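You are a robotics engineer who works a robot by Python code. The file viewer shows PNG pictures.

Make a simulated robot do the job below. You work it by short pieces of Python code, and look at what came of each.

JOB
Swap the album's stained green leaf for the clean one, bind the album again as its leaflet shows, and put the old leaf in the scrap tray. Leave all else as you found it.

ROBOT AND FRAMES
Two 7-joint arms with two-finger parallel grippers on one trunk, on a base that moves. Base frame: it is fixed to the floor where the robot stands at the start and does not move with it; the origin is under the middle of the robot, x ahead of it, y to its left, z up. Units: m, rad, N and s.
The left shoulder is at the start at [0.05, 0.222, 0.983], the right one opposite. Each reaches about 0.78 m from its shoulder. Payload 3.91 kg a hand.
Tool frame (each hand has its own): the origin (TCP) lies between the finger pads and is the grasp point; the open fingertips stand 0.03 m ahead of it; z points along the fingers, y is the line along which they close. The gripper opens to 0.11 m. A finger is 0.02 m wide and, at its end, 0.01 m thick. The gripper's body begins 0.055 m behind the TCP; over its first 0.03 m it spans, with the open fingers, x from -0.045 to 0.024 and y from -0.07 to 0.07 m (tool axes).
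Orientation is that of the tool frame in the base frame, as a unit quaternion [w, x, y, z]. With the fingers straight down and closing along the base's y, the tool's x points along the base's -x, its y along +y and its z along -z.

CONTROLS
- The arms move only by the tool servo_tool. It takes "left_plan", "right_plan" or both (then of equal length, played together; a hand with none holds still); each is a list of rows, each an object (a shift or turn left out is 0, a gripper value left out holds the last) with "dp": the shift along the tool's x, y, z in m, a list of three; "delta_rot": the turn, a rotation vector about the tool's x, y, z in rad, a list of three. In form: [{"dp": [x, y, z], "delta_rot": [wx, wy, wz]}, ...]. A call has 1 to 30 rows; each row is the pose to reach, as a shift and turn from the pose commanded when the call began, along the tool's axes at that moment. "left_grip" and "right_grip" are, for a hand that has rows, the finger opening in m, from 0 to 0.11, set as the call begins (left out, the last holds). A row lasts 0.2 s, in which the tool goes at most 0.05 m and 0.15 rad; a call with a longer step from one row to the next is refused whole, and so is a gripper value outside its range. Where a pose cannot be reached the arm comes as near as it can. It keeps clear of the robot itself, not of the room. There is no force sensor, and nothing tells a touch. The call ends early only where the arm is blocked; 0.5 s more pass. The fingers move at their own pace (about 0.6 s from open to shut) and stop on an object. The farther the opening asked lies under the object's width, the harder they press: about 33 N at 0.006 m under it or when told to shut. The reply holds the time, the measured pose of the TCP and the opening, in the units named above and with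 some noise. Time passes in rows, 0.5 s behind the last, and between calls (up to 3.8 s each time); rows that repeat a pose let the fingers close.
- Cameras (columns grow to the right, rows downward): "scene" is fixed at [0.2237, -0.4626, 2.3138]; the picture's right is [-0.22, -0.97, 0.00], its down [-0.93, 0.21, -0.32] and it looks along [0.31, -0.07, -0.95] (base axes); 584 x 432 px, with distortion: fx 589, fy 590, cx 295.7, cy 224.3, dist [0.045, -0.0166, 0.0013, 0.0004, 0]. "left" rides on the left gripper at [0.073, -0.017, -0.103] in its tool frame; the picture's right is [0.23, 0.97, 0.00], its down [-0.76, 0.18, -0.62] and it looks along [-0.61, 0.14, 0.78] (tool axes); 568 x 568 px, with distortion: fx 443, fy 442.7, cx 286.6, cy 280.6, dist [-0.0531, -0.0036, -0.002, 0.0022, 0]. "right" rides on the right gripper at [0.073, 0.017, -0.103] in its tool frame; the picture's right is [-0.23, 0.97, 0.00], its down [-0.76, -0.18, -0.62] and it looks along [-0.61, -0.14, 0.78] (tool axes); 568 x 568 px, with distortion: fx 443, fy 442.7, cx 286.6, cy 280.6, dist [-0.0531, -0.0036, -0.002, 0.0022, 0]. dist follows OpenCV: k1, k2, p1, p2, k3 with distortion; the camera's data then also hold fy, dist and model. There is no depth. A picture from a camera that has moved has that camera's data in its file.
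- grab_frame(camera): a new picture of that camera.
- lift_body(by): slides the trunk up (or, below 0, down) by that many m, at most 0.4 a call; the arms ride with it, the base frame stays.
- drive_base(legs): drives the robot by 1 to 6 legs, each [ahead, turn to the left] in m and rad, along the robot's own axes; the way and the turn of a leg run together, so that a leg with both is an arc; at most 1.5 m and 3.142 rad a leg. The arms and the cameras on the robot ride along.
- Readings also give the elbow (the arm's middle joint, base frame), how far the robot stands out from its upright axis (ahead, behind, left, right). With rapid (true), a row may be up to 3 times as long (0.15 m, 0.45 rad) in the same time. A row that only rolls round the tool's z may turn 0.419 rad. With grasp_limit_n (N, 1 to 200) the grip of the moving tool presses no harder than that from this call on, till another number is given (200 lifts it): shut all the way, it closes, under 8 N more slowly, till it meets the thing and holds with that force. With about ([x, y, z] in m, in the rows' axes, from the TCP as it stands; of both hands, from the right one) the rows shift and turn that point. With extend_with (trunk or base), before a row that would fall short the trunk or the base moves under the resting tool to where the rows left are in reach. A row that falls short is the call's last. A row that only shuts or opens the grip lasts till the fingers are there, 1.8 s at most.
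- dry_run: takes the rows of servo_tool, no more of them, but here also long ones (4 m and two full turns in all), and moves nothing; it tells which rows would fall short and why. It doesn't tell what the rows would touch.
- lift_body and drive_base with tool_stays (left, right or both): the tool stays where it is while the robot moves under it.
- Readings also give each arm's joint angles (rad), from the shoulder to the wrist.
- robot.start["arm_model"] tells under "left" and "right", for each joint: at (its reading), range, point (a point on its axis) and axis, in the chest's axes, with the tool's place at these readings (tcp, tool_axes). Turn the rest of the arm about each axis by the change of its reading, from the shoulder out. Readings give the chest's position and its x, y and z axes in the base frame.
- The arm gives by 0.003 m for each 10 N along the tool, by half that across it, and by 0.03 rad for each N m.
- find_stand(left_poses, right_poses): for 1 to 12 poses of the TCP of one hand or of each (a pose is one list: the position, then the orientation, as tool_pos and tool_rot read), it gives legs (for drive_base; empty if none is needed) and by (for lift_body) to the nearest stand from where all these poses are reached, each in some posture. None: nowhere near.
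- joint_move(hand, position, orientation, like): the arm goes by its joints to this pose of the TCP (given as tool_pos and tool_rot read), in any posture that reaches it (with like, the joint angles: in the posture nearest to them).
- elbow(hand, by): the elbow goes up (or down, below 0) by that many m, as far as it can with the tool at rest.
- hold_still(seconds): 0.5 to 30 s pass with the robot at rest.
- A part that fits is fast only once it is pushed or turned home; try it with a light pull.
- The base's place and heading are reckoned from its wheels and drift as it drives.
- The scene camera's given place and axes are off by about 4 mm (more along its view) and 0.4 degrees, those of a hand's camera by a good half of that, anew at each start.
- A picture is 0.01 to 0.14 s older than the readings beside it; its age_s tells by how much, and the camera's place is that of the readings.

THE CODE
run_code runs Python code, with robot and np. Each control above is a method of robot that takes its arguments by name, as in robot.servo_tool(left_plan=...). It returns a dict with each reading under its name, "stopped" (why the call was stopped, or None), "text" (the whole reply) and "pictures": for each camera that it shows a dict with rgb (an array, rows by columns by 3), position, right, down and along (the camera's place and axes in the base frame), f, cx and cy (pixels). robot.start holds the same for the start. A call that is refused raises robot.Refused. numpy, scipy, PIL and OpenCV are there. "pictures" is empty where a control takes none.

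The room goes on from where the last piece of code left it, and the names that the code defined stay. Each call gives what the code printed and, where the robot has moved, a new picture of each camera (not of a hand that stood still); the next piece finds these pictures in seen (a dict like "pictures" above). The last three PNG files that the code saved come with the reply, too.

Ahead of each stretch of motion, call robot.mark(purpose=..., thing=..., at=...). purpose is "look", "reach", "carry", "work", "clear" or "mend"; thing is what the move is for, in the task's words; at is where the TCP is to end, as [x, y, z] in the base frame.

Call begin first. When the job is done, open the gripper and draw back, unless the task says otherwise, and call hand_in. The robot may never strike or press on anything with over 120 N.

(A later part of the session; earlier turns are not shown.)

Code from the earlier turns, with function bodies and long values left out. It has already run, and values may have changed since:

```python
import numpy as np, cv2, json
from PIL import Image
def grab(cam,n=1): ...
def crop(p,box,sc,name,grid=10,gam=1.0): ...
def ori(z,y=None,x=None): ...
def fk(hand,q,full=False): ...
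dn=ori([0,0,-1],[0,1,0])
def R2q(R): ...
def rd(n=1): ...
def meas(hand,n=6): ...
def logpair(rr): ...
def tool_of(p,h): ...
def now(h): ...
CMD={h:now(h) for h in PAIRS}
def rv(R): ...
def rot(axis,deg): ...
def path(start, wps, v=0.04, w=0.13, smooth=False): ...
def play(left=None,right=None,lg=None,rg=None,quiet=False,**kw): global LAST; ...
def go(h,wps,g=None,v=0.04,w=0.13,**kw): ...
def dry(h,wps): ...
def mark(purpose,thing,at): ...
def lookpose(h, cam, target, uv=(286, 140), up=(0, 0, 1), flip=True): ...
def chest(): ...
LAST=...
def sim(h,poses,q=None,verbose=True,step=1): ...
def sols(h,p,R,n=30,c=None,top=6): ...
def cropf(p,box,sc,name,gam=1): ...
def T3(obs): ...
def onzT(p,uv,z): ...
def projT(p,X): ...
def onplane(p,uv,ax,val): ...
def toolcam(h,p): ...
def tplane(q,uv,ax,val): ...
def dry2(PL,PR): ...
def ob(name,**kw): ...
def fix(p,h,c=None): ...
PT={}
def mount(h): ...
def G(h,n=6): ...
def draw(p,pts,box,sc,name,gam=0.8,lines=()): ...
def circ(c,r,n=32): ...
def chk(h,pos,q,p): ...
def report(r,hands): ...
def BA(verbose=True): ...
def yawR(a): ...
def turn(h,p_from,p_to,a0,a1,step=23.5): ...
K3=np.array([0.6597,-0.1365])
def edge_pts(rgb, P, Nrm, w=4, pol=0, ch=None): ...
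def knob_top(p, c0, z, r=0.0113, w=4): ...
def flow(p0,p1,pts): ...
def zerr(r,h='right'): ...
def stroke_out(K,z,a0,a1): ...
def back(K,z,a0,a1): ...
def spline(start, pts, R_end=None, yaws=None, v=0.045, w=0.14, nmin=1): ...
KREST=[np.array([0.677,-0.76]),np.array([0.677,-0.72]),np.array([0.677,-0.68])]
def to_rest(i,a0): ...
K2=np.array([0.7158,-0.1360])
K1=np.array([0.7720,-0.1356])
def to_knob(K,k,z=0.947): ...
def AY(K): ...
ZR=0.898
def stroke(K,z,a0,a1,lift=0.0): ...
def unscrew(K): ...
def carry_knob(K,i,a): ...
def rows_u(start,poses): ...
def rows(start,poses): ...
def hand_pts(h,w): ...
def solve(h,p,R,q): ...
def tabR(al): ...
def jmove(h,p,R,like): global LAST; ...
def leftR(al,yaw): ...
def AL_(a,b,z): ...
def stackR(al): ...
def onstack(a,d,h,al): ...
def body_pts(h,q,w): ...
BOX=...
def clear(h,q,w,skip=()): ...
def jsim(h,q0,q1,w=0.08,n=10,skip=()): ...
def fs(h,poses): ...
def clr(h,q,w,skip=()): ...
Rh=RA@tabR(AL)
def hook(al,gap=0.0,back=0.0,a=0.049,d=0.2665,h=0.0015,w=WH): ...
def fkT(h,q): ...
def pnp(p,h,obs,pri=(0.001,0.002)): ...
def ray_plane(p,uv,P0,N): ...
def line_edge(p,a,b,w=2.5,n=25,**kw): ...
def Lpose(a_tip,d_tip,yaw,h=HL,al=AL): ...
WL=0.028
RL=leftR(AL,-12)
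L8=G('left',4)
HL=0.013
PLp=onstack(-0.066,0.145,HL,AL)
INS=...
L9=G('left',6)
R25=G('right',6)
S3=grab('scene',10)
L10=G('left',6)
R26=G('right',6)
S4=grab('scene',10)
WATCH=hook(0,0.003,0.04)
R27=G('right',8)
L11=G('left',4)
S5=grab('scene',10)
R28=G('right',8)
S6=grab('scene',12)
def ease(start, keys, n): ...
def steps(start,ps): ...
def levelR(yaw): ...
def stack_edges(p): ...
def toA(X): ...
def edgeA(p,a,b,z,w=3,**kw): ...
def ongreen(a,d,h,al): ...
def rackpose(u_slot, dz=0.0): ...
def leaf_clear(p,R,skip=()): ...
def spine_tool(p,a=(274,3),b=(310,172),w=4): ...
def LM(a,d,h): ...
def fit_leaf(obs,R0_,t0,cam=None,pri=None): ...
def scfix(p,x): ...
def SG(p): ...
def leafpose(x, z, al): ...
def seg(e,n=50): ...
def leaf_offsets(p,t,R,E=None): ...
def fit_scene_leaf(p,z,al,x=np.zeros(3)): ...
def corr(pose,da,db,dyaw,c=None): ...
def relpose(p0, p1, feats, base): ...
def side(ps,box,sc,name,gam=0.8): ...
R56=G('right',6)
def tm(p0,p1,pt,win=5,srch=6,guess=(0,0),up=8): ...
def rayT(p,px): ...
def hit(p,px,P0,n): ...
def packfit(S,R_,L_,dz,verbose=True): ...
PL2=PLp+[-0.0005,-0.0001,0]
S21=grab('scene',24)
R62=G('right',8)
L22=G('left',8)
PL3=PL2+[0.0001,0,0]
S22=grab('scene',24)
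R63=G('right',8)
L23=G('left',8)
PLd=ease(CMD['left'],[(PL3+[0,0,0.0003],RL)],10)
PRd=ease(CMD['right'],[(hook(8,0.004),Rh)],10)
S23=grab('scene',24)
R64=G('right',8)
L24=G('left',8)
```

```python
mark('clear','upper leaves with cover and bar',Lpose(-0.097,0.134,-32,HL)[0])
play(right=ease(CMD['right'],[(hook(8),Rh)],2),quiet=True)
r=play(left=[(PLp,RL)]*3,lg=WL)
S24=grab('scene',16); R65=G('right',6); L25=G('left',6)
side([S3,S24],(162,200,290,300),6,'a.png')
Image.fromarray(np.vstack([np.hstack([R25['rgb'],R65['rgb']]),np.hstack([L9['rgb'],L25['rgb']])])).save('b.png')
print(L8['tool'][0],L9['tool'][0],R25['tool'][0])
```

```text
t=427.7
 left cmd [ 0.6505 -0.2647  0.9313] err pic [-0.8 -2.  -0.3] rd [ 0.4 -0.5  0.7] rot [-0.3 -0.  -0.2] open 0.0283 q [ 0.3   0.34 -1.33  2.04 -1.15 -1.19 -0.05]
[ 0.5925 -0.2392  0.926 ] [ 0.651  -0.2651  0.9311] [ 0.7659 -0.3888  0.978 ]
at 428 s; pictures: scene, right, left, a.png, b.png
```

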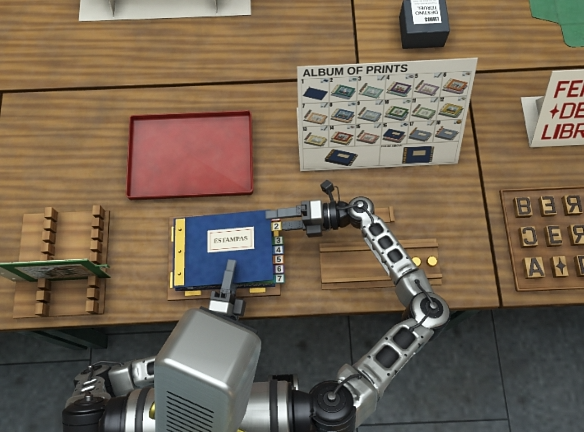

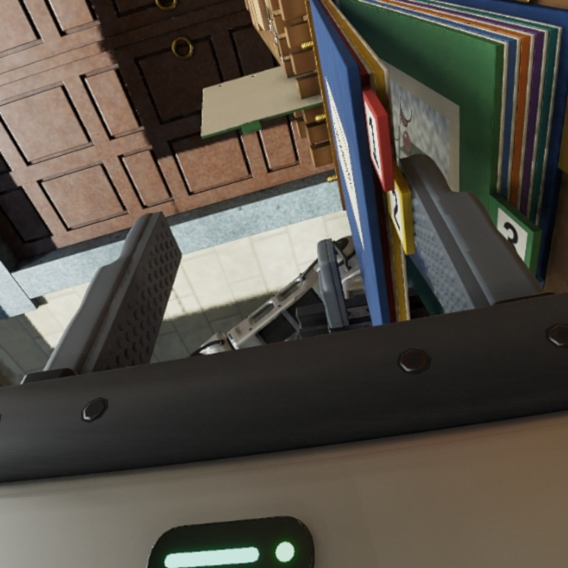

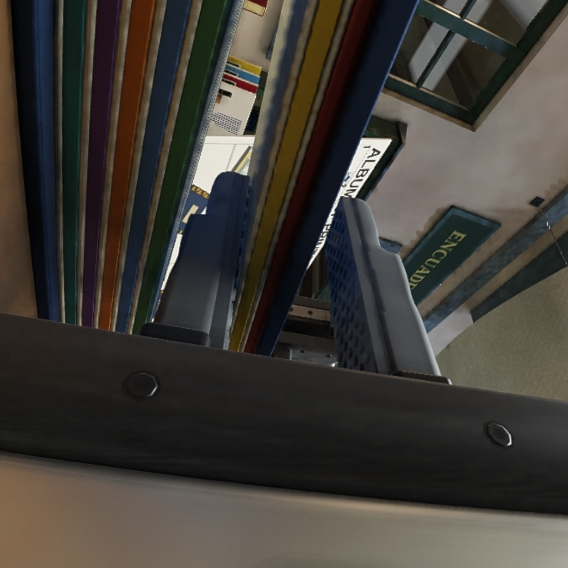

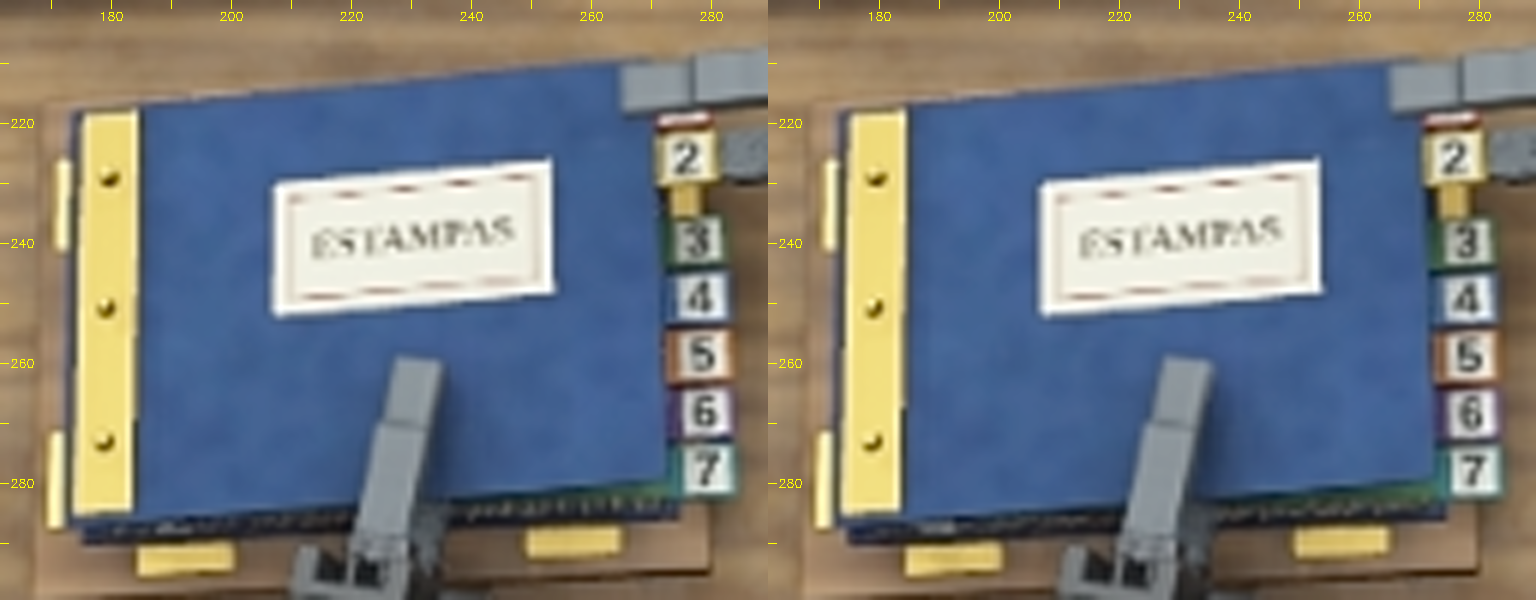

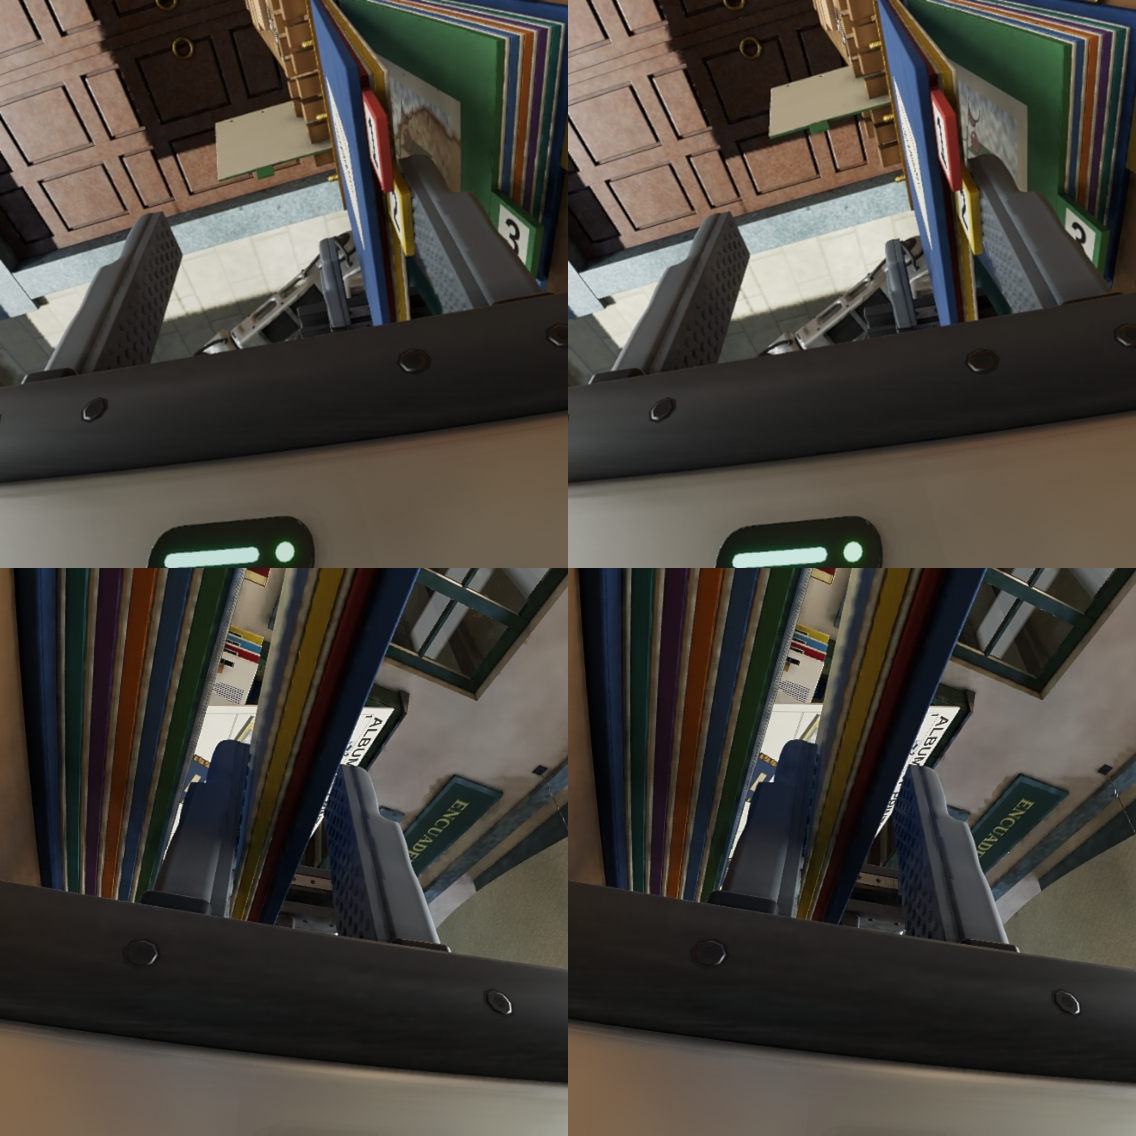

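```python
def pitchL(th,yaw=0):   # left hand: pointing away from the robot, th below the horizontal, camera on the left
    t=np.radians(th); return rot([0,0,1],yaw)@ori([np.cos(t),0,-np.sin(t)],x=[0,1,0])
OUTL=Lpose(-0.099,0.134,-33,HL)
P1=INS[::-1][1:]+[OUTL]
OVERL=(np.array([0.669,0.155,1.10]),pitchL(90))
kl=[(OUTL[0]+[-0.001,0.006,0.035],rot([0,0,1],-2)@OUTL[1]),(np.array([0.61,-0.17,1.04]),pitchL(12,-33)),(np.array([0.65,-0.03,1.115]),pitchL(45,-18)),(np.array([0.665,0.10,1.115]),pitchL(78,-4)),OVERL]
P2=ease(OUTL,kl,25)
PL=P1+P2; print(steps(CMD['left'],PL),len(PL))
BOX['album']=((0.627,-0.39,0.86),(0.806,-0.118,0.915))
ql=np.array(LAST['left_joint angles'])
for i,(p,R) in enumerate(PL):
    ql,el=solve('left',p,R,ql); c,Rch=chest()
    print(i,p.round(3),'%.4f'%el,ql.round(2),clear('left',ql,0.028),(Rch@fk('left',ql,True)[2][3]+c).round(2))
print(robot.dry_run(left_plan=rows(CMD['left'],PL))['text'][:600])
```

```text
(np.float64(0.027516905950903992), np.float64(0.10584024494406172)) 30
0 [ 0.639 -0.263  0.931] 0.0000 [ 0.3   0.4  -1.36  2.08 -1.16 -1.14 -0.03] album 0.000 [0.4  0.07 0.89]
1 [ 0.627 -0.259  0.93 ] 0.0000 [ 0.3   0.47 -1.39  2.12 -1.17 -1.08  0.01] album 0.000 [0.4  0.09 0.9 ]
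2 [ 0.616 -0.254  0.93 ] 0.0000 [ 0.31  0.54 -1.41  2.16 -1.19 -1.01  0.06] album 0.000 [0.4  0.11 0.91]
3 [ 0.605 -0.249  0.929] 0.0000 [ 0.32  0.61 -1.43  2.19 -1.23 -0.95  0.11] album 0.000 [0.4  0.13 0.92]
4 [ 0.592 -0.238  0.927] 0.0000 [ 0.32  0.7  -1.46  2.22 -1.29 -0.89  0.19] table 0.004 [0.39 0.15 0.93]
5 [ 0.592 -0.237  0.932] 0.0001 [ 0.32  0.7  -1.45  2.24 -1.28 -0.89  0.18] album 0.004 [0.39 0.15 0.94]
6 [ 0.592 -0.236  0.945] 0.0000 [ 0.34  0.72 -1.45  2.29 -1.23 -0.88  0.15] album 0.009 [0.4  0.16 0.94]
7 [ 0.591 -0.232  0.963] 0.0000 [ 0.36  0.75 -1.43  2.35 -1.16 -0.87  0.1 ] album 0.026 [0.4  0.16 0.95]
8 [ 0.592 -0.224  0.982] 0.0000 [ 0.4   0.79 -1.42  2.43 -1.05 -0.89  0.01] album 0.044 [0.4  0.17 0.96]
9 [ 0.597 -0.21   1.003] 0.0054 [ 0.48  0.84 -1.41  2.51 -0.85 -0.93 -0.1 ] album 0.058 [0.42 0.18 0.98]
10 [ 0.603 -0.191  1.022] 0.0315 [ 0.67  0.9  -1.46  2.51 -0.67 -0.94 -0.12] album 0.053 [0.44 0.19 1.01]
11 [ 0.609 -0.172  1.038] 0.0505 [ 0.9   0.98 -1.51  2.51 -0.41 -0.9  -0.12] album 0.053 [0.46 0.21 1.05]
12 [ 0.615 -0.154  1.053] 0.0610 [ 1.18  1.08 -1.57  2.51 -0.08 -0.83 -0.16] old 0.047 [0.46 0.23 1.1 ]
13 [ 0.621 -0.134  1.069] 0.0625 [ 1.55  1.16 -1.71  2.51  0.34 -0.78 -0.26] old 0.029 [0.45 0.24 1.16]
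14 [ 0.628 -0.113  1.083] 0.0554 [ 1.86  1.21 -1.81  2.51  0.72 -0.81 -0.39] old 0.059 [0.43 0.24 1.19]
15 [ 0.635 -0.092  1.096] 0.0425 [ 2.02  1.26 -1.83  2.51  0.99 -0.89 -0.51] old 0.087 [0.42 0.25 1.21]
16 [ 0.641 -0.071  1.106] 0.0266 [ 2.11  1.3  -1.82  2.51  1.16 -0.99 -0.58] old 0.087 [0.4  0.25 1.21]
17 [ 0.646 -0.05   1.113] 0.0098 [ 2.16  1.34 -1.81  2.51  1.27 -1.09 -0.62] old 0.071 [0.39 0.26 1.21]
18 [ 0.65  -0.029  1.115] 0.0000 [ 2.19  1.36 -1.8   2.49  1.36 -1.17 -0.68] old 0.054 [0.38 0.26 1.21]
19 [ 0.653 -0.008  1.115] 0.0000 [ 2.21  1.37 -1.8   2.41  1.46 -1.25 -0.76] old 0.041 [0.38 0.26 1.21]
20 [0.656 0.013 1.115] 0.0000 [ 2.22  1.36 -1.8   2.33  1.54 -1.33 -0.82] old 0.038 [0.38 0.26 1.21]
21 [0.659 0.034 1.115] 0.0000 [ 2.23  1.35 -1.8   2.25  1.61 -1.41 -0.87] old 0.039 [0.38 0.26 1.21]
22 [0.661 0.055 1.115] 0.0000 [ 2.23  1.34 -1.81  2.16  1.67 -1.5  -0.91] old 0.040 [0.39 0.26 1.21]
23 [0.663 0.076 1.115] 0.0000 [ 2.23  1.32 -1.82  2.06  1.71 -1.58 -0.96] old 0.042 [0.39 0.26 1.21]
24 [0.665 0.098 1.115] 0.0000 [ 2.22  1.3  -1.84  1.96  1.75 -1.66 -1.01] old 0.043 [0.39 0.25 1.22]
25 [0.666 0.118 1.113] 0.0000 [ 2.21  1.29 -1.86  1.87  1.77 -1.72 -1.06] old 0.042 [0.4  0.25 1.22]
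26 [0.668 0.134 1.108] 0.0000 [ 2.2   1.28 -1.87  1.8   1.78 -1.76 -1.1 ] old 0.038 [0.4  0.25 1.22]
27 [0.668 0.146 1.103] 0.0000 [ 2.19  1.27 -1.88  1.75  1.78 -1.78 -1.13] old 0.035 [0.4  0.25 1.22]
28 [0.669 0.153 1.101] 0.0001 [ 2.18  1.27 -1.89  1.71  1.78 -1.8  -1.14] old 0.033 [0.41 0.25 1.22]
29 [0.669 0.155 1.1  ] 0.0000 [ 2.18  1.26 -1.9   1.7   1.78 -1.8  -1.15] old 0.032 [0.41 0.25 1.22]
left hand would fall short: row 10, 11, 12, 13, 14, 15, 16, 17, 18, 19, 20, 21, 22, 23, 24, 25, 26, 27, 28, 29, 30 (row 10: joint 4 at its end (1 is at the shoulder); short by 0.006 m and 0.017 rad; another posture of the arm reaches the last pose; with extend_with the robot looks for a place from which the rows are in reach)
at 428 s; pictures: scene
```

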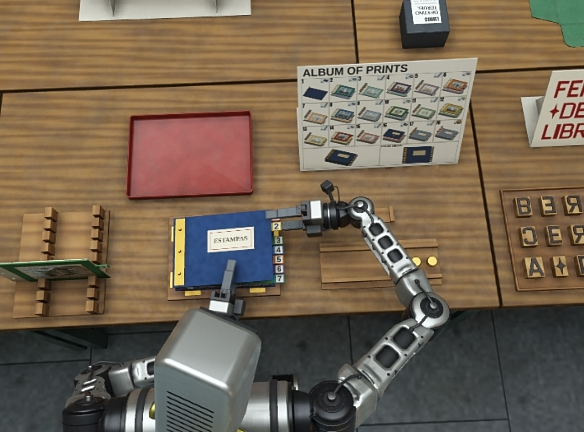

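```python
kl=[(OUTL[0]+[0.0,0.003,0.035],OUTL[1]),(np.array([0.665,-0.225,1.015]),pitchL(12,-28)),(np.array([0.735,-0.14,1.075]),pitchL(42,-16)),(np.array([0.71,0.02,1.118]),pitchL(72,-4)),OVERL]
P2=ease(OUTL,kl,25)
PL=P1+P2; print(steps(CMD['left'],PL),len(PL))
ql=np.array(LAST['left_joint angles'])
for i,(p,R) in enumerate(PL):
    ql,el=solve('left',p,R,ql); c,Rch=chest()
    print(i,p.round(3),'%.4f'%el,ql.round(2),clear('left',ql,0.028),(Rch@fk('left',ql,True)[2][3]+c).round(2))
print(robot.dry_run(left_plan=rows(CMD['left'],PL))['text'][:600])
```

```text
(np.float64(0.031239794297067598), np.float64(0.1215787242515496)) 30
0 [ 0.639 -0.263  0.931] 0.0000 [ 0.3   0.4  -1.36  2.08 -1.16 -1.14 -0.03] album 0.000 [0.4  0.07 0.89]
1 [ 0.627 -0.259  0.93 ] 0.0000 [ 0.3   0.47 -1.39  2.12 -1.17 -1.08  0.01] album 0.000 [0.4  0.09 0.9 ]
2 [ 0.616 -0.254  0.93 ] 0.0000 [ 0.31  0.54 -1.41  2.16 -1.19 -1.01  0.06] album 0.000 [0.4  0.11 0.91]
3 [ 0.605 -0.249  0.929] 0.0000 [ 0.32  0.61 -1.43  2.19 -1.23 -0.95  0.11] album 0.000 [0.4  0.13 0.92]
4 [ 0.592 -0.238  0.927] 0.0000 [ 0.32  0.7  -1.46  2.22 -1.29 -0.89  0.19] table 0.004 [0.39 0.15 0.93]
5 [ 0.592 -0.237  0.934] 0.0001 [ 0.32  0.7  -1.45  2.25 -1.27 -0.9   0.17] album 0.004 [0.39 0.15 0.94]
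6 [ 0.592 -0.236  0.952] 0.0000 [ 0.34  0.71 -1.44  2.31 -1.2  -0.9   0.1 ] album 0.015 [0.4  0.15 0.94]
7 [ 0.593 -0.234  0.969] 0.0000 [ 0.36  0.72 -1.42  2.36 -1.13 -0.92  0.03] album 0.032 [0.4  0.15 0.94]
8 [ 0.603 -0.232  0.984] 0.0000 [ 0.41  0.72 -1.4   2.41 -0.97 -0.95 -0.08] album 0.042 [0.41 0.15 0.95]
9 [ 0.626 -0.23   0.997] 0.0001 [ 0.51  0.7  -1.35  2.44 -0.7  -1.01 -0.25] album 0.048 [0.44 0.15 0.96]
10 [ 0.654 -0.227  1.008] 0.0001 [ 0.65  0.67 -1.3   2.44 -0.4  -1.12 -0.39] album 0.050 [0.47 0.14 0.97]
11 [ 0.673 -0.222  1.021] 0.0000 [ 0.76  0.65 -1.24  2.44 -0.16 -1.22 -0.46] album 0.066 [0.49 0.14 0.99]
12 [ 0.691 -0.212  1.034] 0.0000 [ 0.86  0.64 -1.18  2.42  0.06 -1.31 -0.5 ] rack 0.068 [0.51 0.14 1.01]
13 [ 0.707 -0.196  1.045] 0.0000 [ 0.95  0.64 -1.11  2.38  0.27 -1.39 -0.54] rack 0.078 [0.52 0.14 1.03]
14 [ 0.722 -0.178  1.056] 0.0000 [ 1.03  0.65 -1.04  2.33  0.47 -1.46 -0.57] old 0.079 [0.53 0.14 1.04]
15 [ 0.732 -0.158  1.067] 0.0000 [ 1.09  0.67 -0.99  2.27  0.63 -1.52 -0.6 ] old 0.076 [0.54 0.15 1.06]
16 [ 0.735 -0.139  1.076] 0.0000 [ 1.14  0.68 -0.94  2.23  0.78 -1.6  -0.63] old 0.080 [0.54 0.15 1.07]
17 [ 0.734 -0.117  1.085] 0.0000 [ 1.19  0.71 -0.9   2.19  0.9  -1.67 -0.65] old 0.085 [0.54 0.16 1.09]
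18 [ 0.731 -0.093  1.094] 0.0000 [ 1.22  0.74 -0.85  2.15  1.02 -1.75 -0.67] old 0.092 [0.54 0.16 1.1 ]
19 [ 0.727 -0.067  1.103] 0.0000 [ 1.26  0.78 -0.81  2.1   1.13 -1.82 -0.69] old 0.091 [0.53 0.17 1.11]
20 [ 0.722 -0.04   1.11 ] 0.0000 [ 1.28  0.82 -0.78  2.05  1.22 -1.88 -0.72] old 0.072 [0.52 0.18 1.12]
21 [ 0.716 -0.011  1.116] 0.0000 [ 1.3   0.86 -0.76  2.    1.3  -1.94 -0.76] old 0.055 [0.51 0.19 1.12]
22 [0.711 0.017 1.118] 0.0000 [ 1.3   0.91 -0.74  1.95  1.37 -1.99 -0.81] old 0.049 [0.5  0.2  1.13]
23 [0.704 0.046 1.117] 0.0000 [ 1.33  0.98 -0.76  1.89  1.44 -2.01 -0.86] old 0.045 [0.49 0.21 1.13]
24 [0.696 0.076 1.115] 0.0000 [ 1.38  1.06 -0.83  1.84  1.51 -2.01 -0.92] old 0.041 [0.47 0.23 1.15]
25 [0.687 0.104 1.111] 0.0000 [ 1.42  1.13 -0.91  1.79  1.56 -2.01 -0.98] old 0.039 [0.45 0.24 1.15]
26 [0.679 0.126 1.107] 0.0000 [ 1.47  1.19 -0.98  1.76  1.59 -2.01 -1.04] old 0.036 [0.44 0.24 1.16]
27 [0.674 0.142 1.103] 0.0000 [ 1.5   1.22 -1.04  1.73  1.61 -2.01 -1.09] old 0.033 [0.43 0.25 1.16]
28 [0.67  0.152 1.101] 0.0000 [ 1.52  1.24 -1.08  1.71  1.61 -2.01 -1.11] old 0.032 [0.43 0.25 1.17]
29 [0.669 0.155 1.1  ] 0.0001 [ 1.53  1.25 -1.09  1.7   1.62 -2.01 -1.12] old 0.032 [0.43 0.25 1.17]
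every row is in reach
at 428 s; pictures: scene
```

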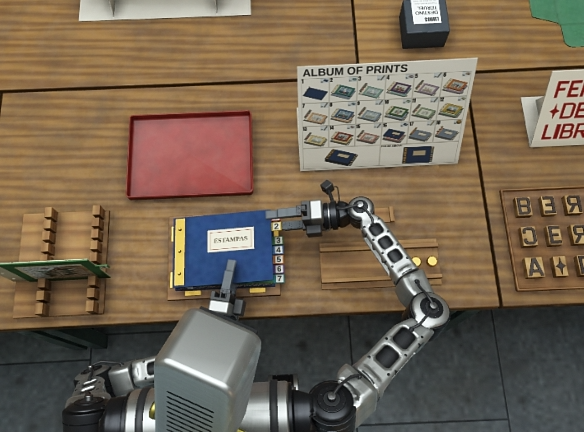

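```python
als=8*(1+np.cos(np.linspace(0,np.pi,10)[1:]))/2
PR=[(hook(8),Rh)]*7+[(hook(a),Rh) for a in als]+[(hook(0,0.003),Rh)]*2
PR+=ease(PR[-1],[(hook(0,0.003,0.032),Rh)],5)
assert dry2(PL,PR)
r=play(left=PL,right=PR)
S25=grab('scene',16); R66=G('right',6); L26=G('left',8)
crop(S25,(160,200,300,305),7,'a.png'); print(r['left_elbow'])
```

```text
every row is in reach
t=434.1
 left cmd [0.669 0.155 1.1  ] err pic [-0.9  0.6 -1.5] rd [0.1 1.3 0.6] rot [-0.1 -0.3  0.2] open 0.0283 q [ 1.49  1.24 -1.03  1.7   1.61 -2.03 -1.13]
 right cmd [ 0.7663 -0.4243  0.942 ] err pic [-0.3 -0.9  1. ] rd [0.7 0.5 1.3] rot [-0.1 -0.2  0.2] open 0.0799 q [ 1.    0.88 -1.3   1.22 -0.32  1.21 -0.25]
[0.4622, 0.1663, 1.162]
at 434 s; pictures: scene, right, left, a.png
```

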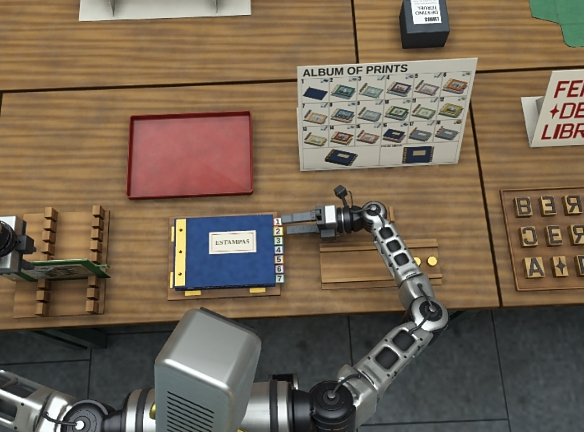

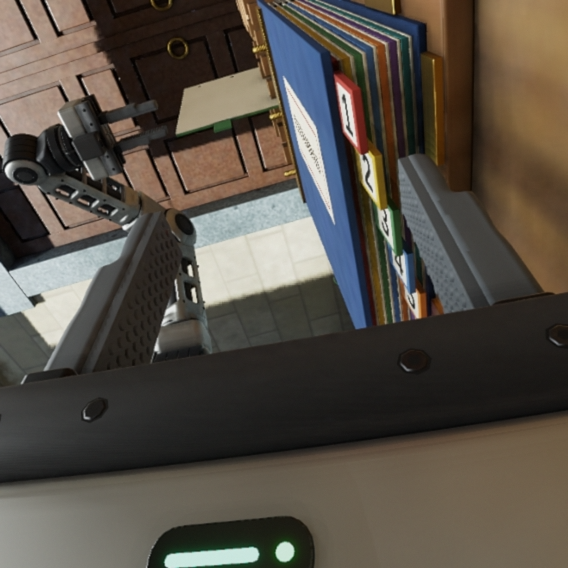

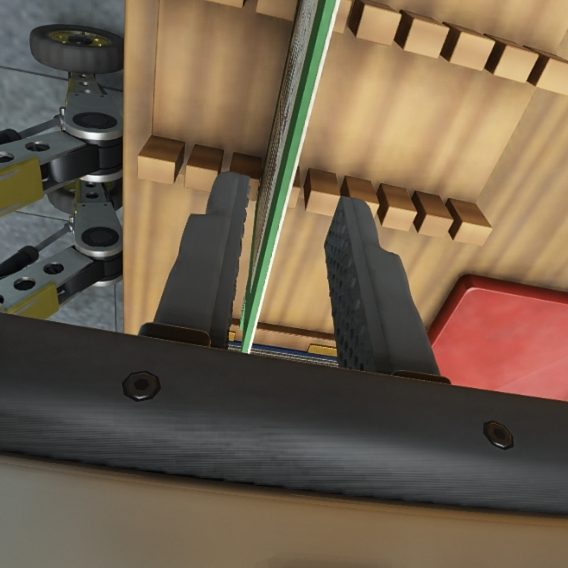

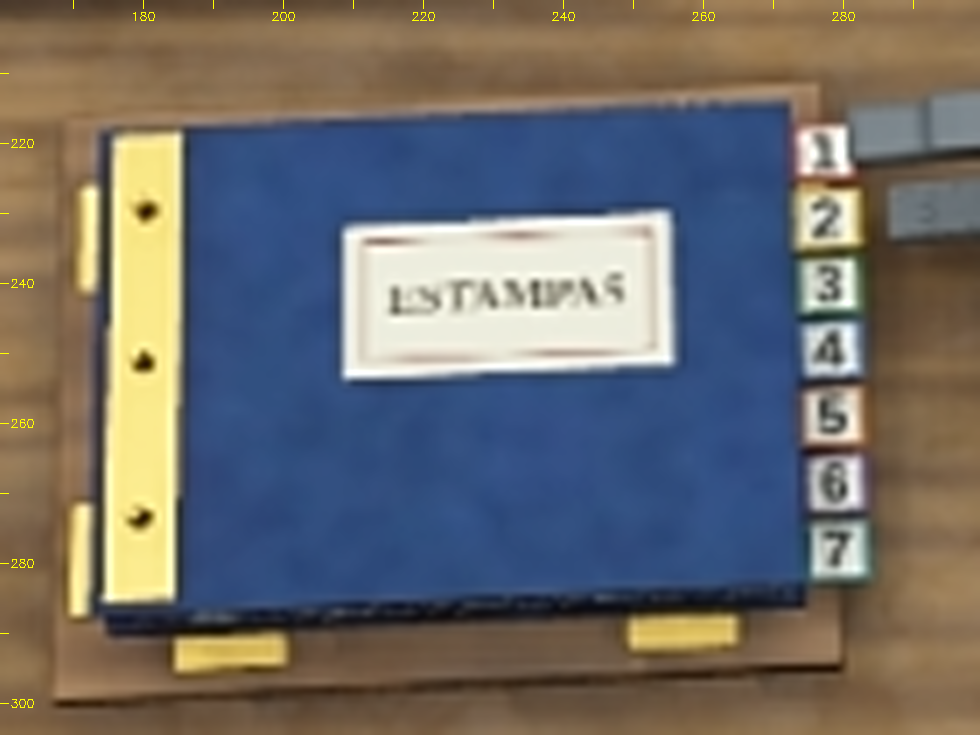

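```python
for n in ['R20','R21','R22','R23','R24']:
    if n in globals() and isinstance(globals()[n],dict): print(n,globals()[n]['tool'][0].round(4))
X=[PT[k] for k in ['cover NR','cover FR','cover NL','label NR','label FR','label NL','label FL','tab1 N','tab1 F','tab2 N','tab3 N','tab3 F','p1','p2','p3','bar NR']]
draw(R66,X,(230,0,440,260),4,'a.png',gam=0.6)
print(KREST,ZR,K1,K2,K3)
Image.fromarray(R56['rgb']).save('b.png')
print(knob_top(R56,(0.677,-0.68),0.8794))
```

```text
R20 [ 0.7718 -0.1362  0.9556]
R21 [ 0.7642 -0.4333  0.9858]
R22 [ 0.7657 -0.4245  0.9425]
R23 [ 0.7664 -0.3913  0.9471]
R24 [ 0.7659 -0.3888  0.9783]
[array([ 0.677, -0.76 ]), array([ 0.677, -0.72 ]), array([ 0.677, -0.68 ])] 0.898 [ 0.772  -0.1356] [ 0.7158 -0.136 ] [ 0.6597 -0.1365]
(array([ 0.6761, -0.6792,  0.8794]), np.float64(0.01111822292224045), array([504.6266, 170.0909]))
at 434 s; pictures: a.png, b.png
```

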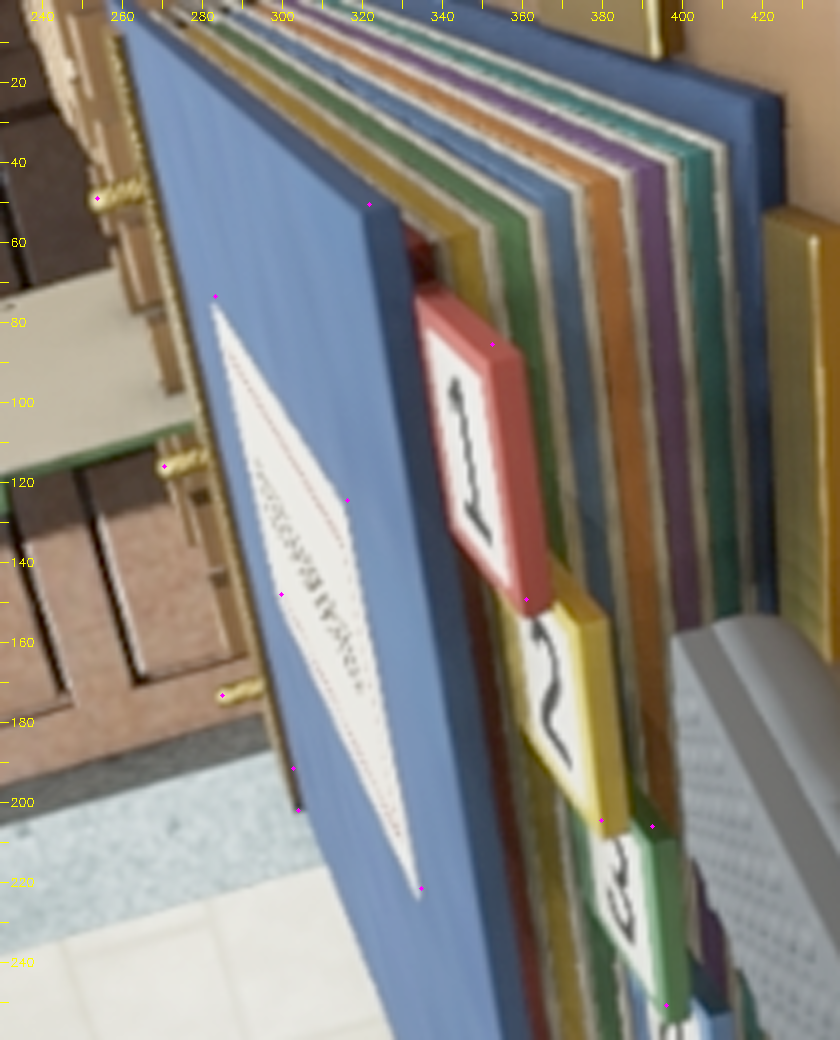

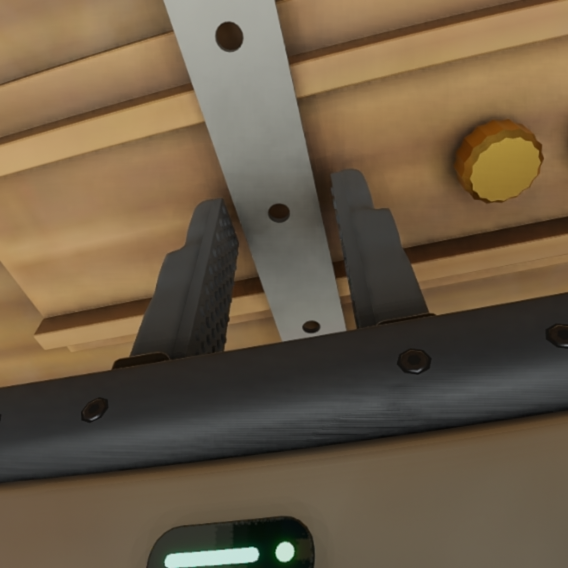

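```python
KA=np.array([0.6765,-0.6795])
def RY(th,yaw): return rot([0,0,1],yaw)@tabR(th)
keys=[(np.array([0.760,-0.465,0.965]),RY(24,6)),(np.array([0.715,-0.59,0.975]),RY(66,50)),(np.r_[KA,0.935],RY(90,88)),(np.r_[KA,0.918],yawR(270))]
ps=ease(CMD['right'],keys,21); print(steps(CMD['right'],ps))
q=np.array(LAST['right_joint angles']); BOX.pop('strip',None)
for p,R in ps:
    q,e=solve('right',p,R,q); print(p.round(3),'%.4f'%e,q.round(2),clear('right',q,0.04))
t=robot.dry_run(right_plan=rows(CMD['right'],ps))['text']; print(t[:300]); assert 'short' not in t
mark('reach','first knob',np.r_[KA,ZR])
play(right=ps,rg=0.036)
R67=G('right',8); c,rr,px=knob_top(R67,KA,0.8794); print(c,rr,px,R67['tool'][0],(c-R67['tool'][0])*1e3)
draw(R67,[c],(200,130,380,290),5,'a.png',lines=[circ(c,rr,32)])
```

```text
(np.float64(0.02176340308094633), np.float64(0.14709701292522803))
[ 0.766 -0.426  0.943] 0.0001 [ 1.02  0.89 -1.3   1.23 -0.33  1.21 -0.24] album 0.011
[ 0.765 -0.433  0.948] 0.0000 [ 1.05  0.91 -1.32  1.24 -0.37  1.22 -0.2 ] album 0.018
[ 0.764 -0.443  0.955] 0.0000 [ 1.1   0.93 -1.35  1.25 -0.43  1.24 -0.15] album 0.031
[ 0.762 -0.457  0.963] 0.0000 [ 1.18  0.96 -1.38  1.26 -0.51  1.28 -0.1 ] album 0.049
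[ 0.758 -0.474  0.966] 0.0000 [ 1.24  0.97 -1.41  1.25 -0.59  1.36 -0.08] rest 0.050
[ 0.754 -0.49   0.969] 0.0000 [ 1.3   0.97 -1.44  1.23 -0.68  1.44 -0.08] rest 0.047
[ 0.748 -0.506  0.97 ] 0.0000 [ 1.36  0.96 -1.46  1.21 -0.77  1.53 -0.11] rest 0.048
[ 0.743 -0.522  0.972] 0.0000 [ 1.41  0.96 -1.49  1.21 -0.86  1.6  -0.16] rest 0.049
[ 0.736 -0.538  0.973] 0.0000 [ 1.45  0.96 -1.51  1.23 -0.95  1.67 -0.23] rest 0.051
[ 0.73  -0.554  0.974] 0.0000 [ 1.48  0.97 -1.53  1.25 -1.04  1.71 -0.3 ] rest 0.052
[ 0.723 -0.569  0.975] 0.0000 [ 1.51  0.99 -1.54  1.3  -1.12  1.74 -0.39] rest 0.054
[ 0.717 -0.585  0.975] 0.0000 [ 1.53  1.02 -1.55  1.34 -1.2   1.76 -0.47] rest 0.055
[ 0.711 -0.601  0.975] 0.0000 [ 1.55  1.06 -1.56  1.4  -1.27  1.76 -0.57] rest 0.056
[ 0.703 -0.62   0.972] 0.0000 [ 1.55  1.13 -1.56  1.47 -1.34  1.74 -0.68] rest 0.055
[ 0.694 -0.639  0.968] 0.0000 [ 1.55  1.2  -1.57  1.55 -1.41  1.7  -0.81] rest 0.052
[ 0.686 -0.657  0.961] 0.0000 [ 1.54  1.28 -1.57  1.62 -1.48  1.64 -0.94] rest 0.047
[ 0.68  -0.671  0.952] 0.0000 [ 1.53  1.34 -1.58  1.68 -1.54  1.57 -1.06] rest 0.040
[ 0.677 -0.678  0.942] 0.0000 [ 1.51  1.38 -1.59  1.71 -1.58  1.51 -1.14] rest 0.032
[ 0.676 -0.68   0.935] 0.0000 [ 1.49  1.39 -1.6   1.73 -1.6   1.47 -1.18] rest 0.025
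[ 0.676 -0.68   0.923] 0.0000 [ 1.47  1.38 -1.61  1.73 -1.61  1.44 -1.2 ] rest 0.013
[ 0.676 -0.68   0.918] 0.0000 [ 1.46  1.38 -1.61  1.72 -1.61  1.43 -1.21] rest 0.008
every row is in reach
t=438.7
 right cmd [ 0.6765 -0.6795  0.918 ] err pic [-1.7 -0.5 -0.5] rd [ 0.5  0.3 -0.5] rot [-0.   0.1 -0.1] open 0.0365 q [ 1.4   1.38 -1.56  1.72 -1.62  1.43 -1.21]
[ 0.6754 -0.6806  0.8794] 0.011100535976504526 [284.3659 199.0741] [ 0.6748 -0.68    0.9175] [  0.6659  -0.6048 -38.1154]
at 439 s; pictures: scene, right, a.png
```

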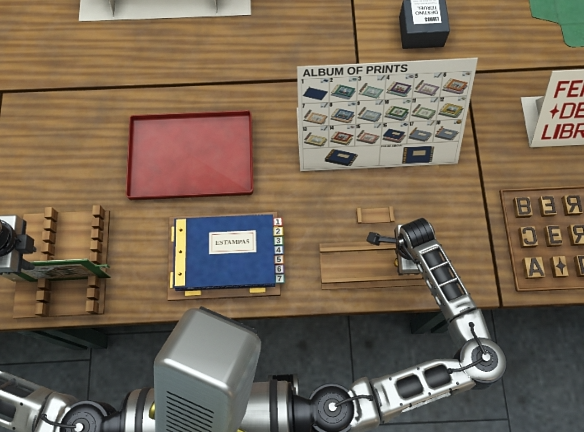

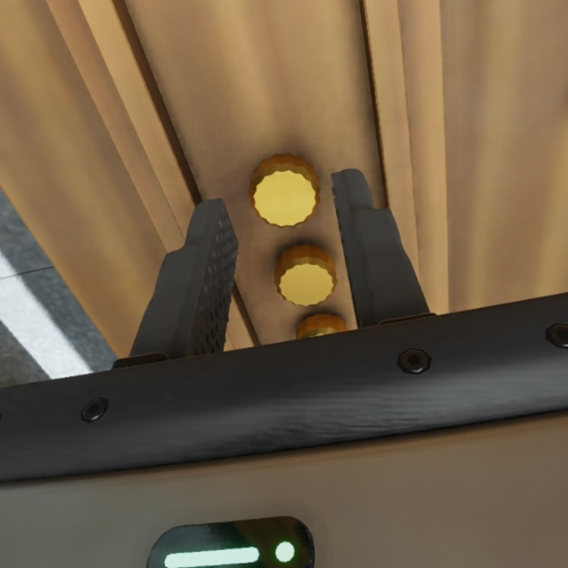

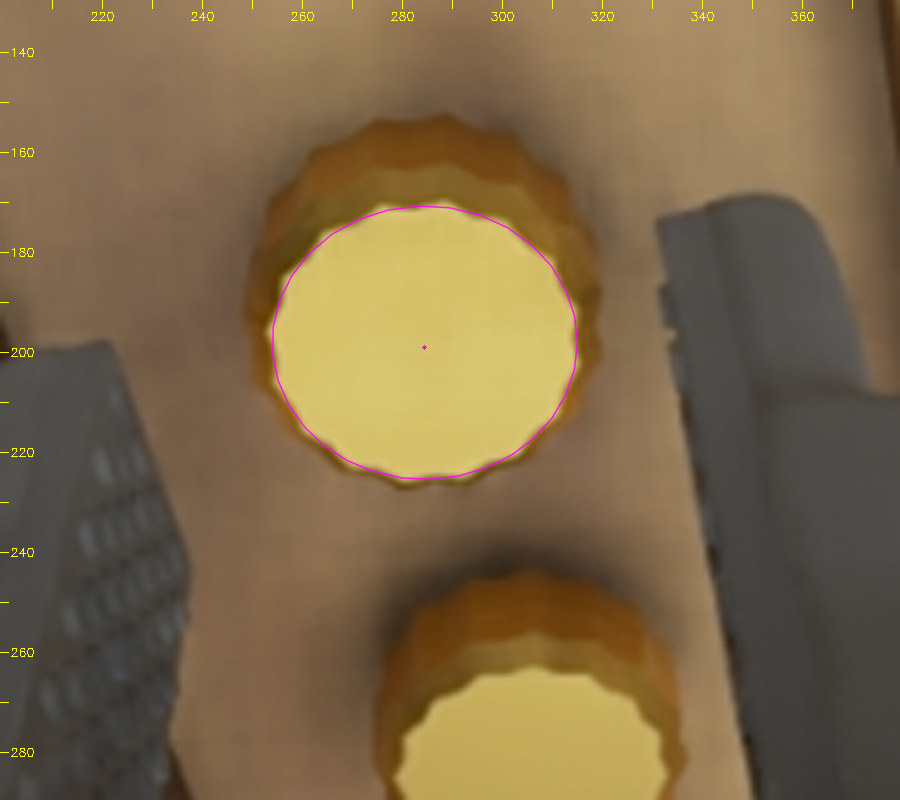

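```python
pk=np.r_[KA+[0.0006,-0.0006],ZR]
play(right=ease(CMD['right'],[(pk,yawR(270))],3),quiet=True)
r=play(right=[(pk,yawR(270))]*2,rg=0.012,grasp_limit_n=40)
R68=G('right',8)
def inhand(p):
    t=p['tool']; c,rr,px=knob_top(p,t[0][:2],t[0][2]-0.0186); return ((c-t[0])@t[1]*1e3).round(2),round(rr*1e3,2),px.round(1)
print(inhand(R68))
def AYB(K):
    q,e=solve('right',np.r_[K,0.949],yawR(180),[1.7,-0.17,-1.87,1.12,-1.29,1.34,1.25]); return q,180+np.degrees(q[6]+2.80),180-np.degrees(2.80-q[6])
for K in (K1,K2,K3): print(AYB(K))
print(robot.start['arm_model']['right'])
```

```text
t=440.5
 right cmd [ 0.6771 -0.6801  0.898 ] err pic [-0.2  0.  -0.6] rd [-0.1  0.4 -0. ] rot [ 0.1  0.2 -0.1] open 0.0258 q [ 1.36  1.36 -1.57  1.7  -1.64  1.37 -1.21]
(array([-1.47, -0.47, 18.6 ]), np.float64(11.2), array([281.6, 230.3]))
(array([ 1.6452, -0.2882, -1.8717,  0.7365, -1.2815,  1.4109,  1.0051]), np.float64(398.01673322525994), np.float64(77.16036795199899))
(array([ 1.7121, -0.1746, -1.8734,  1.1246, -1.298 ,  1.3414,  1.2609]), np.float64(412.67180225698627), np.float64(91.81543698372526))
(array([ 1.7628, -0.1304, -1.8744,  1.391 , -1.3151,  1.2888,  1.4702]), np.float64(424.6639305418586), np.float64(103.80756526859754))
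{'at': [0.01326, 2.21168, 0.28205, 1.71042, 2.25514, -1.72159, 0.28344], 'range': [[-1.15192, 2.96706], [-0.40143, 2.56563], [-2.56563, 2.56563], [0.03491, 2.51327], [-2.86234, 2.86234], [-2.00713, 2.00713], [-3.00197, 3.00197]], 'point': [[0.05, -0.1578, 0.0], [0.05, -0.2222, 0.0], [0.0493, -0.2938, 0.0534], [0.0668, -0.4575, 0.1826], [0.1568, -0.4474, 0.209], [0.3427, -0.3933, 0.2384], [0.3427, -0.3932, 0.1834]], 'axis': [[0.0, -1.0, 0.0], [-0.9999, 0.0, -0.0132], [-0.0079, -0.8016, 0.5978], [-0.2885, 0.5743, 0.7661], [0.9492, 0.2764, 0.1503], [0.2796, -0.9601, -0.0002], [0.0, 0.0002, -1.0]], 'slides': [False, False, False, False, False, False, False], 'tcp': [0.3427, -0.3932, 0.0484], 'tool_axes': [[-1.0, 0.0, 0.0], [0.0, 1.0, 0.0002], [0.0, 0.0002, -1.0]]}
at 441 s; pictures: scene, right
```

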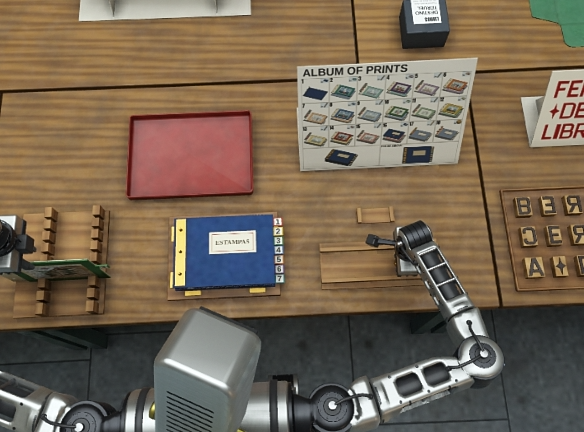

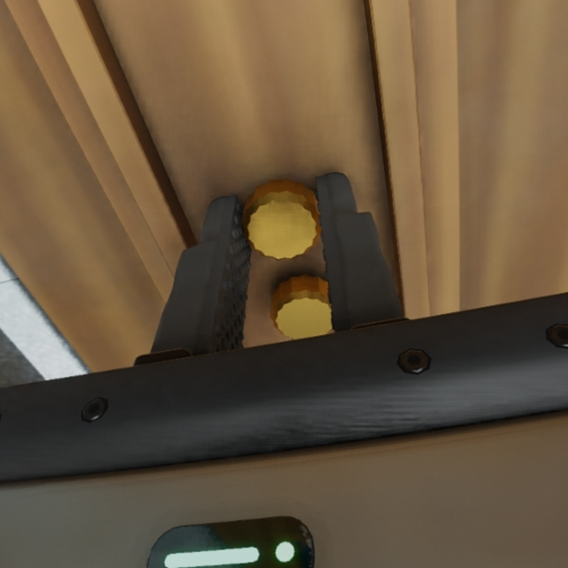

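```python
def ease_yaw(p0,pts,a0,a1,n,hold=0.12):
    ps=ease((np.array(p0),dn),[(np.array(p,float),dn) for p in pts],n)
    t=np.clip((np.arange(1,n+1)/n-hold)/(1-hold-0.08),0,1); s=t*t*(3-2*t)*0.5+t*0.5
    return [(p,yawR(a0+(a1-a0)*k)) for (p,_),k in zip(ps,s)]
def carry_knob(K,a1,n=26):
    p0=CMD['right'][0]
    ps=ease_yaw(p0,[p0+[0,0,0.035],[p0[0]+0.25*(K[0]-p0[0]),-0.55,0.98],[K[0]-0.05*(K[0]-p0[0]),-0.19,0.985],[K[0],K[1],0.972],[K[0],K[1],0.9615]],270,a1,n)
    print(steps(CMD['right'],ps)); t=robot.dry_run(right_plan=rows(CMD['right'],ps))['text']; assert 'short' not in t,t
    return play(right=ps)
mark('carry','first knob',np.r_[K1,0.951])
r=carry_knob(K1,392)
R69=G('right',8); print(inhand(R69))
Image.fromarray(R69['rgb']).resize((1136,1136),Image.BICUBIC).save('a.png')
```

```text
(np.float64(0.03664570982244264), np.float64(0.1279034034314287))
t=446.0
 right cmd [ 0.772  -0.1356  0.9615] err pic [-1.1  0.6 -0.6] rd [-1.1  1.2 -1.1] rot [-0.2  0.1 -0.1] open 0.0258 q [ 1.52 -0.27 -1.52  0.73 -1.66  1.58 -2.68]
(array([-1.42, -0.43, 18.6 ]), np.float64(11.2), array([281.7, 230.1]))
at 446 s; pictures: scene, right, a.png
```

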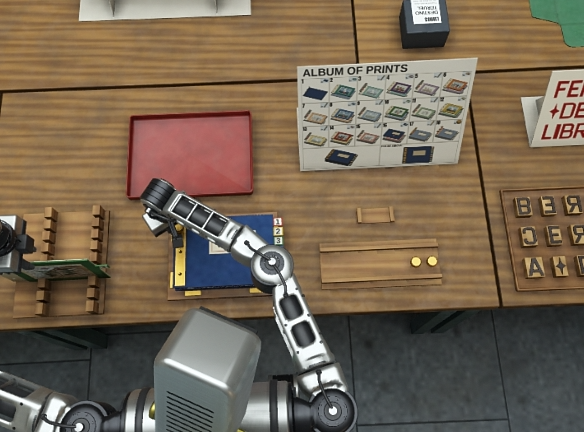

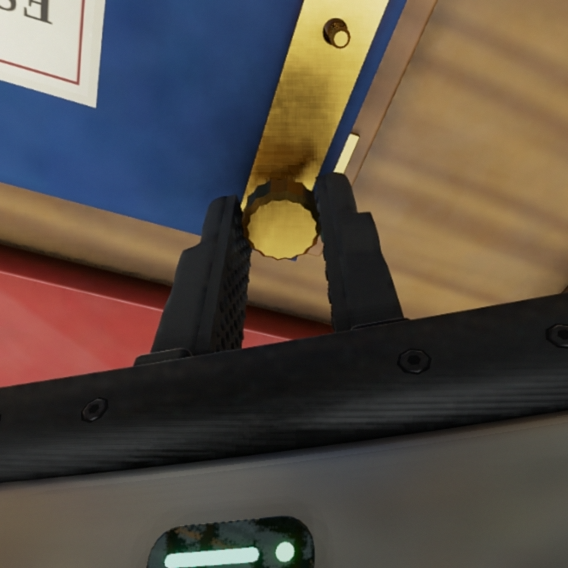

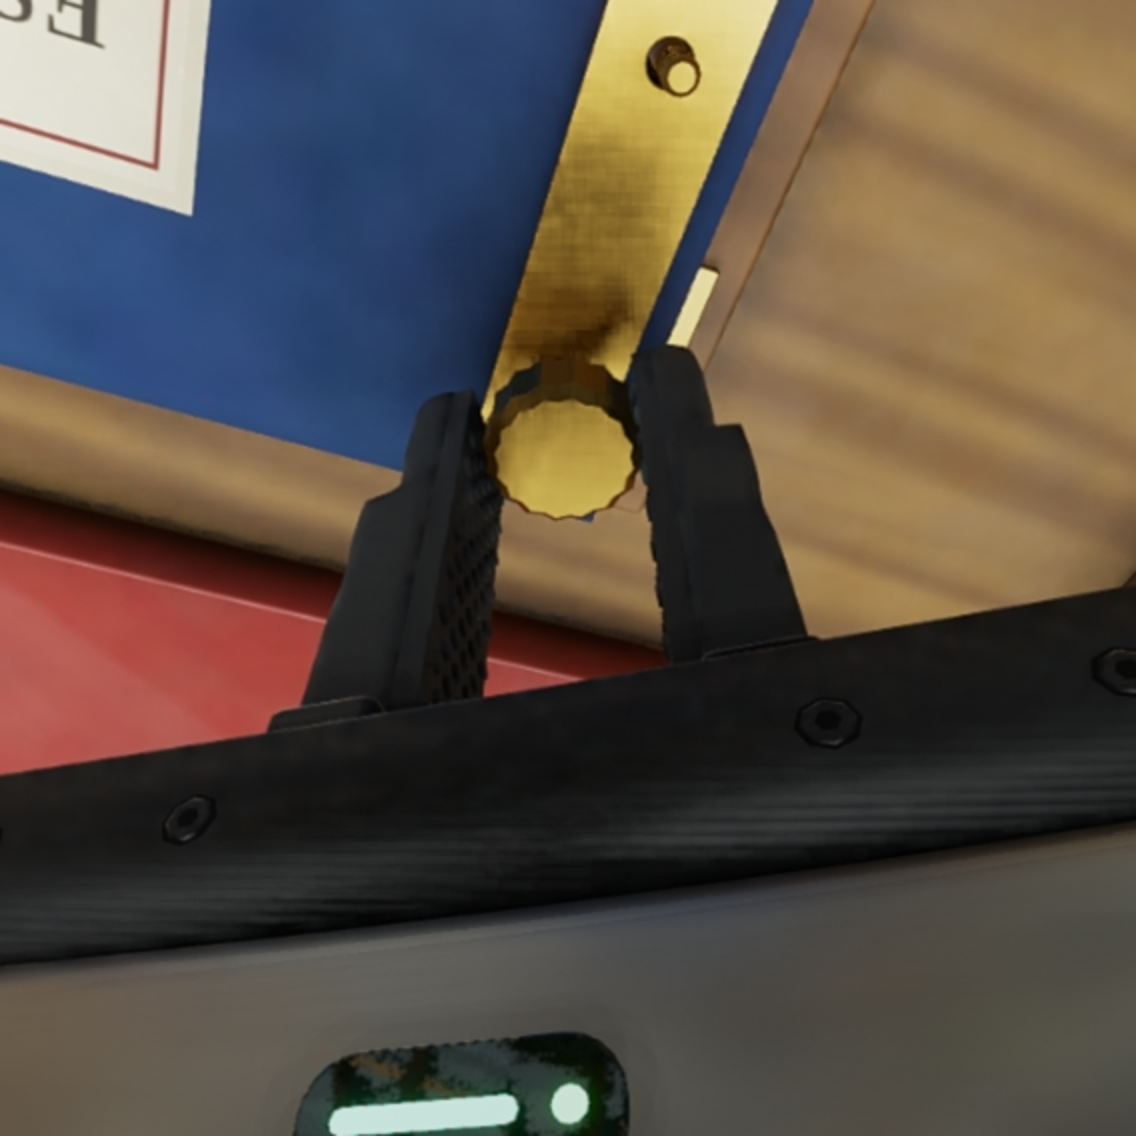

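```python
def post_tip(p,K,z=0.9244):
    c=np.r_[K,z]; c,rr,px=knob_top(p,c,z,r=0.0021,w=5); return c,rr,px
def bar_line(p,a0,a1):
    out=[]
    for b in (0.012,-0.012):
        X=np.array([AL_(a,b,0.9136) for a in np.linspace(a0,a1,25)]); P=projT(p,X); t=P[-1]-P[0]; t/=np.linalg.norm(t)
        E,st=edge_pts(p['rgb'],P,np.tile([-t[1],t[0]],(25,1)),w=8); A=np.array([toA(onzT(p,e,0.9136)) for e in E]); f=np.polyfit(A[:,0],A[:,1],1)
        out.append((round(np.degrees(f[0]),2),round(np.mean(A[:,1])*1e3,2),round(np.std(A[:,1]-np.polyval(f,A[:,0]))*1e3,2)))
    return out
c2,rr,px=post_tip(R69,K2); print(c2,rr,px,toA(c2)*1e3); print(bar_line(R69,-0.008,0.04))
t=R69['tool']; kc=knob_top(R69,t[0][:2],t[0][2]-0.0186)[0]; print('knob',kc,toA(kc)*1e3,'tool',toA(t[0])*1e3)
print('offset knob - post',(toA(kc)-toA(c2)-[0.056,0,0])*1e3)
draw(R69,[c2],(310,10,370,70),12,'a.png',lines=[circ(c2,rr,32)])
for n in ['R%d'%i for i in range(5,21)]:
    if n in globals() and isinstance(globals()[n],dict) and 'tool' in globals()[n]:
        t=globals()[n]['tool']; print(n,t[0].round(4),round(np.degrees(np.arctan2(-t[1][1,0],-t[1][0,0])),1))
```

```text
[ 0.7154 -0.1357  0.9244] 0.0020162563068381934 [340.509   38.2993] [ -0.5293   0.734  924.4   ]
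[(np.float64(-0.02), np.float64(12.01), np.float64(0.03)), (np.float64(0.33), np.float64(-12.08), np.float64(0.17))]
knob [ 0.7723 -0.1347  0.9423] [ 56.4143   1.4142 942.3138] tool [ 55.0256   1.0875 960.9138]
offset knob - post [ 0.9436  0.6802 17.9138]
R5 [ 0.6603 -0.1376  0.9458] 0.0
R6 [ 0.6602 -0.137   0.9459] 0.1
R7 [ 0.6595 -0.1349  0.946 ] 90.2
R8 [ 0.6595 -0.1371  0.9467] -119.9
R9 [ 0.659  -0.137   0.9479] -76.4
R10 [ 0.6605 -0.136   0.948 ] -114.1
R11 [ 0.6592 -0.1362  0.9473] -114.0
R12 [ 0.6601 -0.1359  0.946 ] -76.0
R13 [ 0.6608 -0.1372  0.9533] -114.0
R14 [ 0.66   -0.1406  0.9938] -130.1
R15 [ 0.6758 -0.7608  0.8985] 90.0
R16 [ 0.6758 -0.7608  0.8985] 90.1
R17 [ 0.7152 -0.1361  0.947 ] -88.4
R18 [ 0.7159 -0.1373  0.9549] 151.7
R19 [ 0.7725 -0.1365  0.9466] -103.6
R20 [ 0.7718 -0.1362  0.9556] 136.5
at 446 s; pictures: a.png
```

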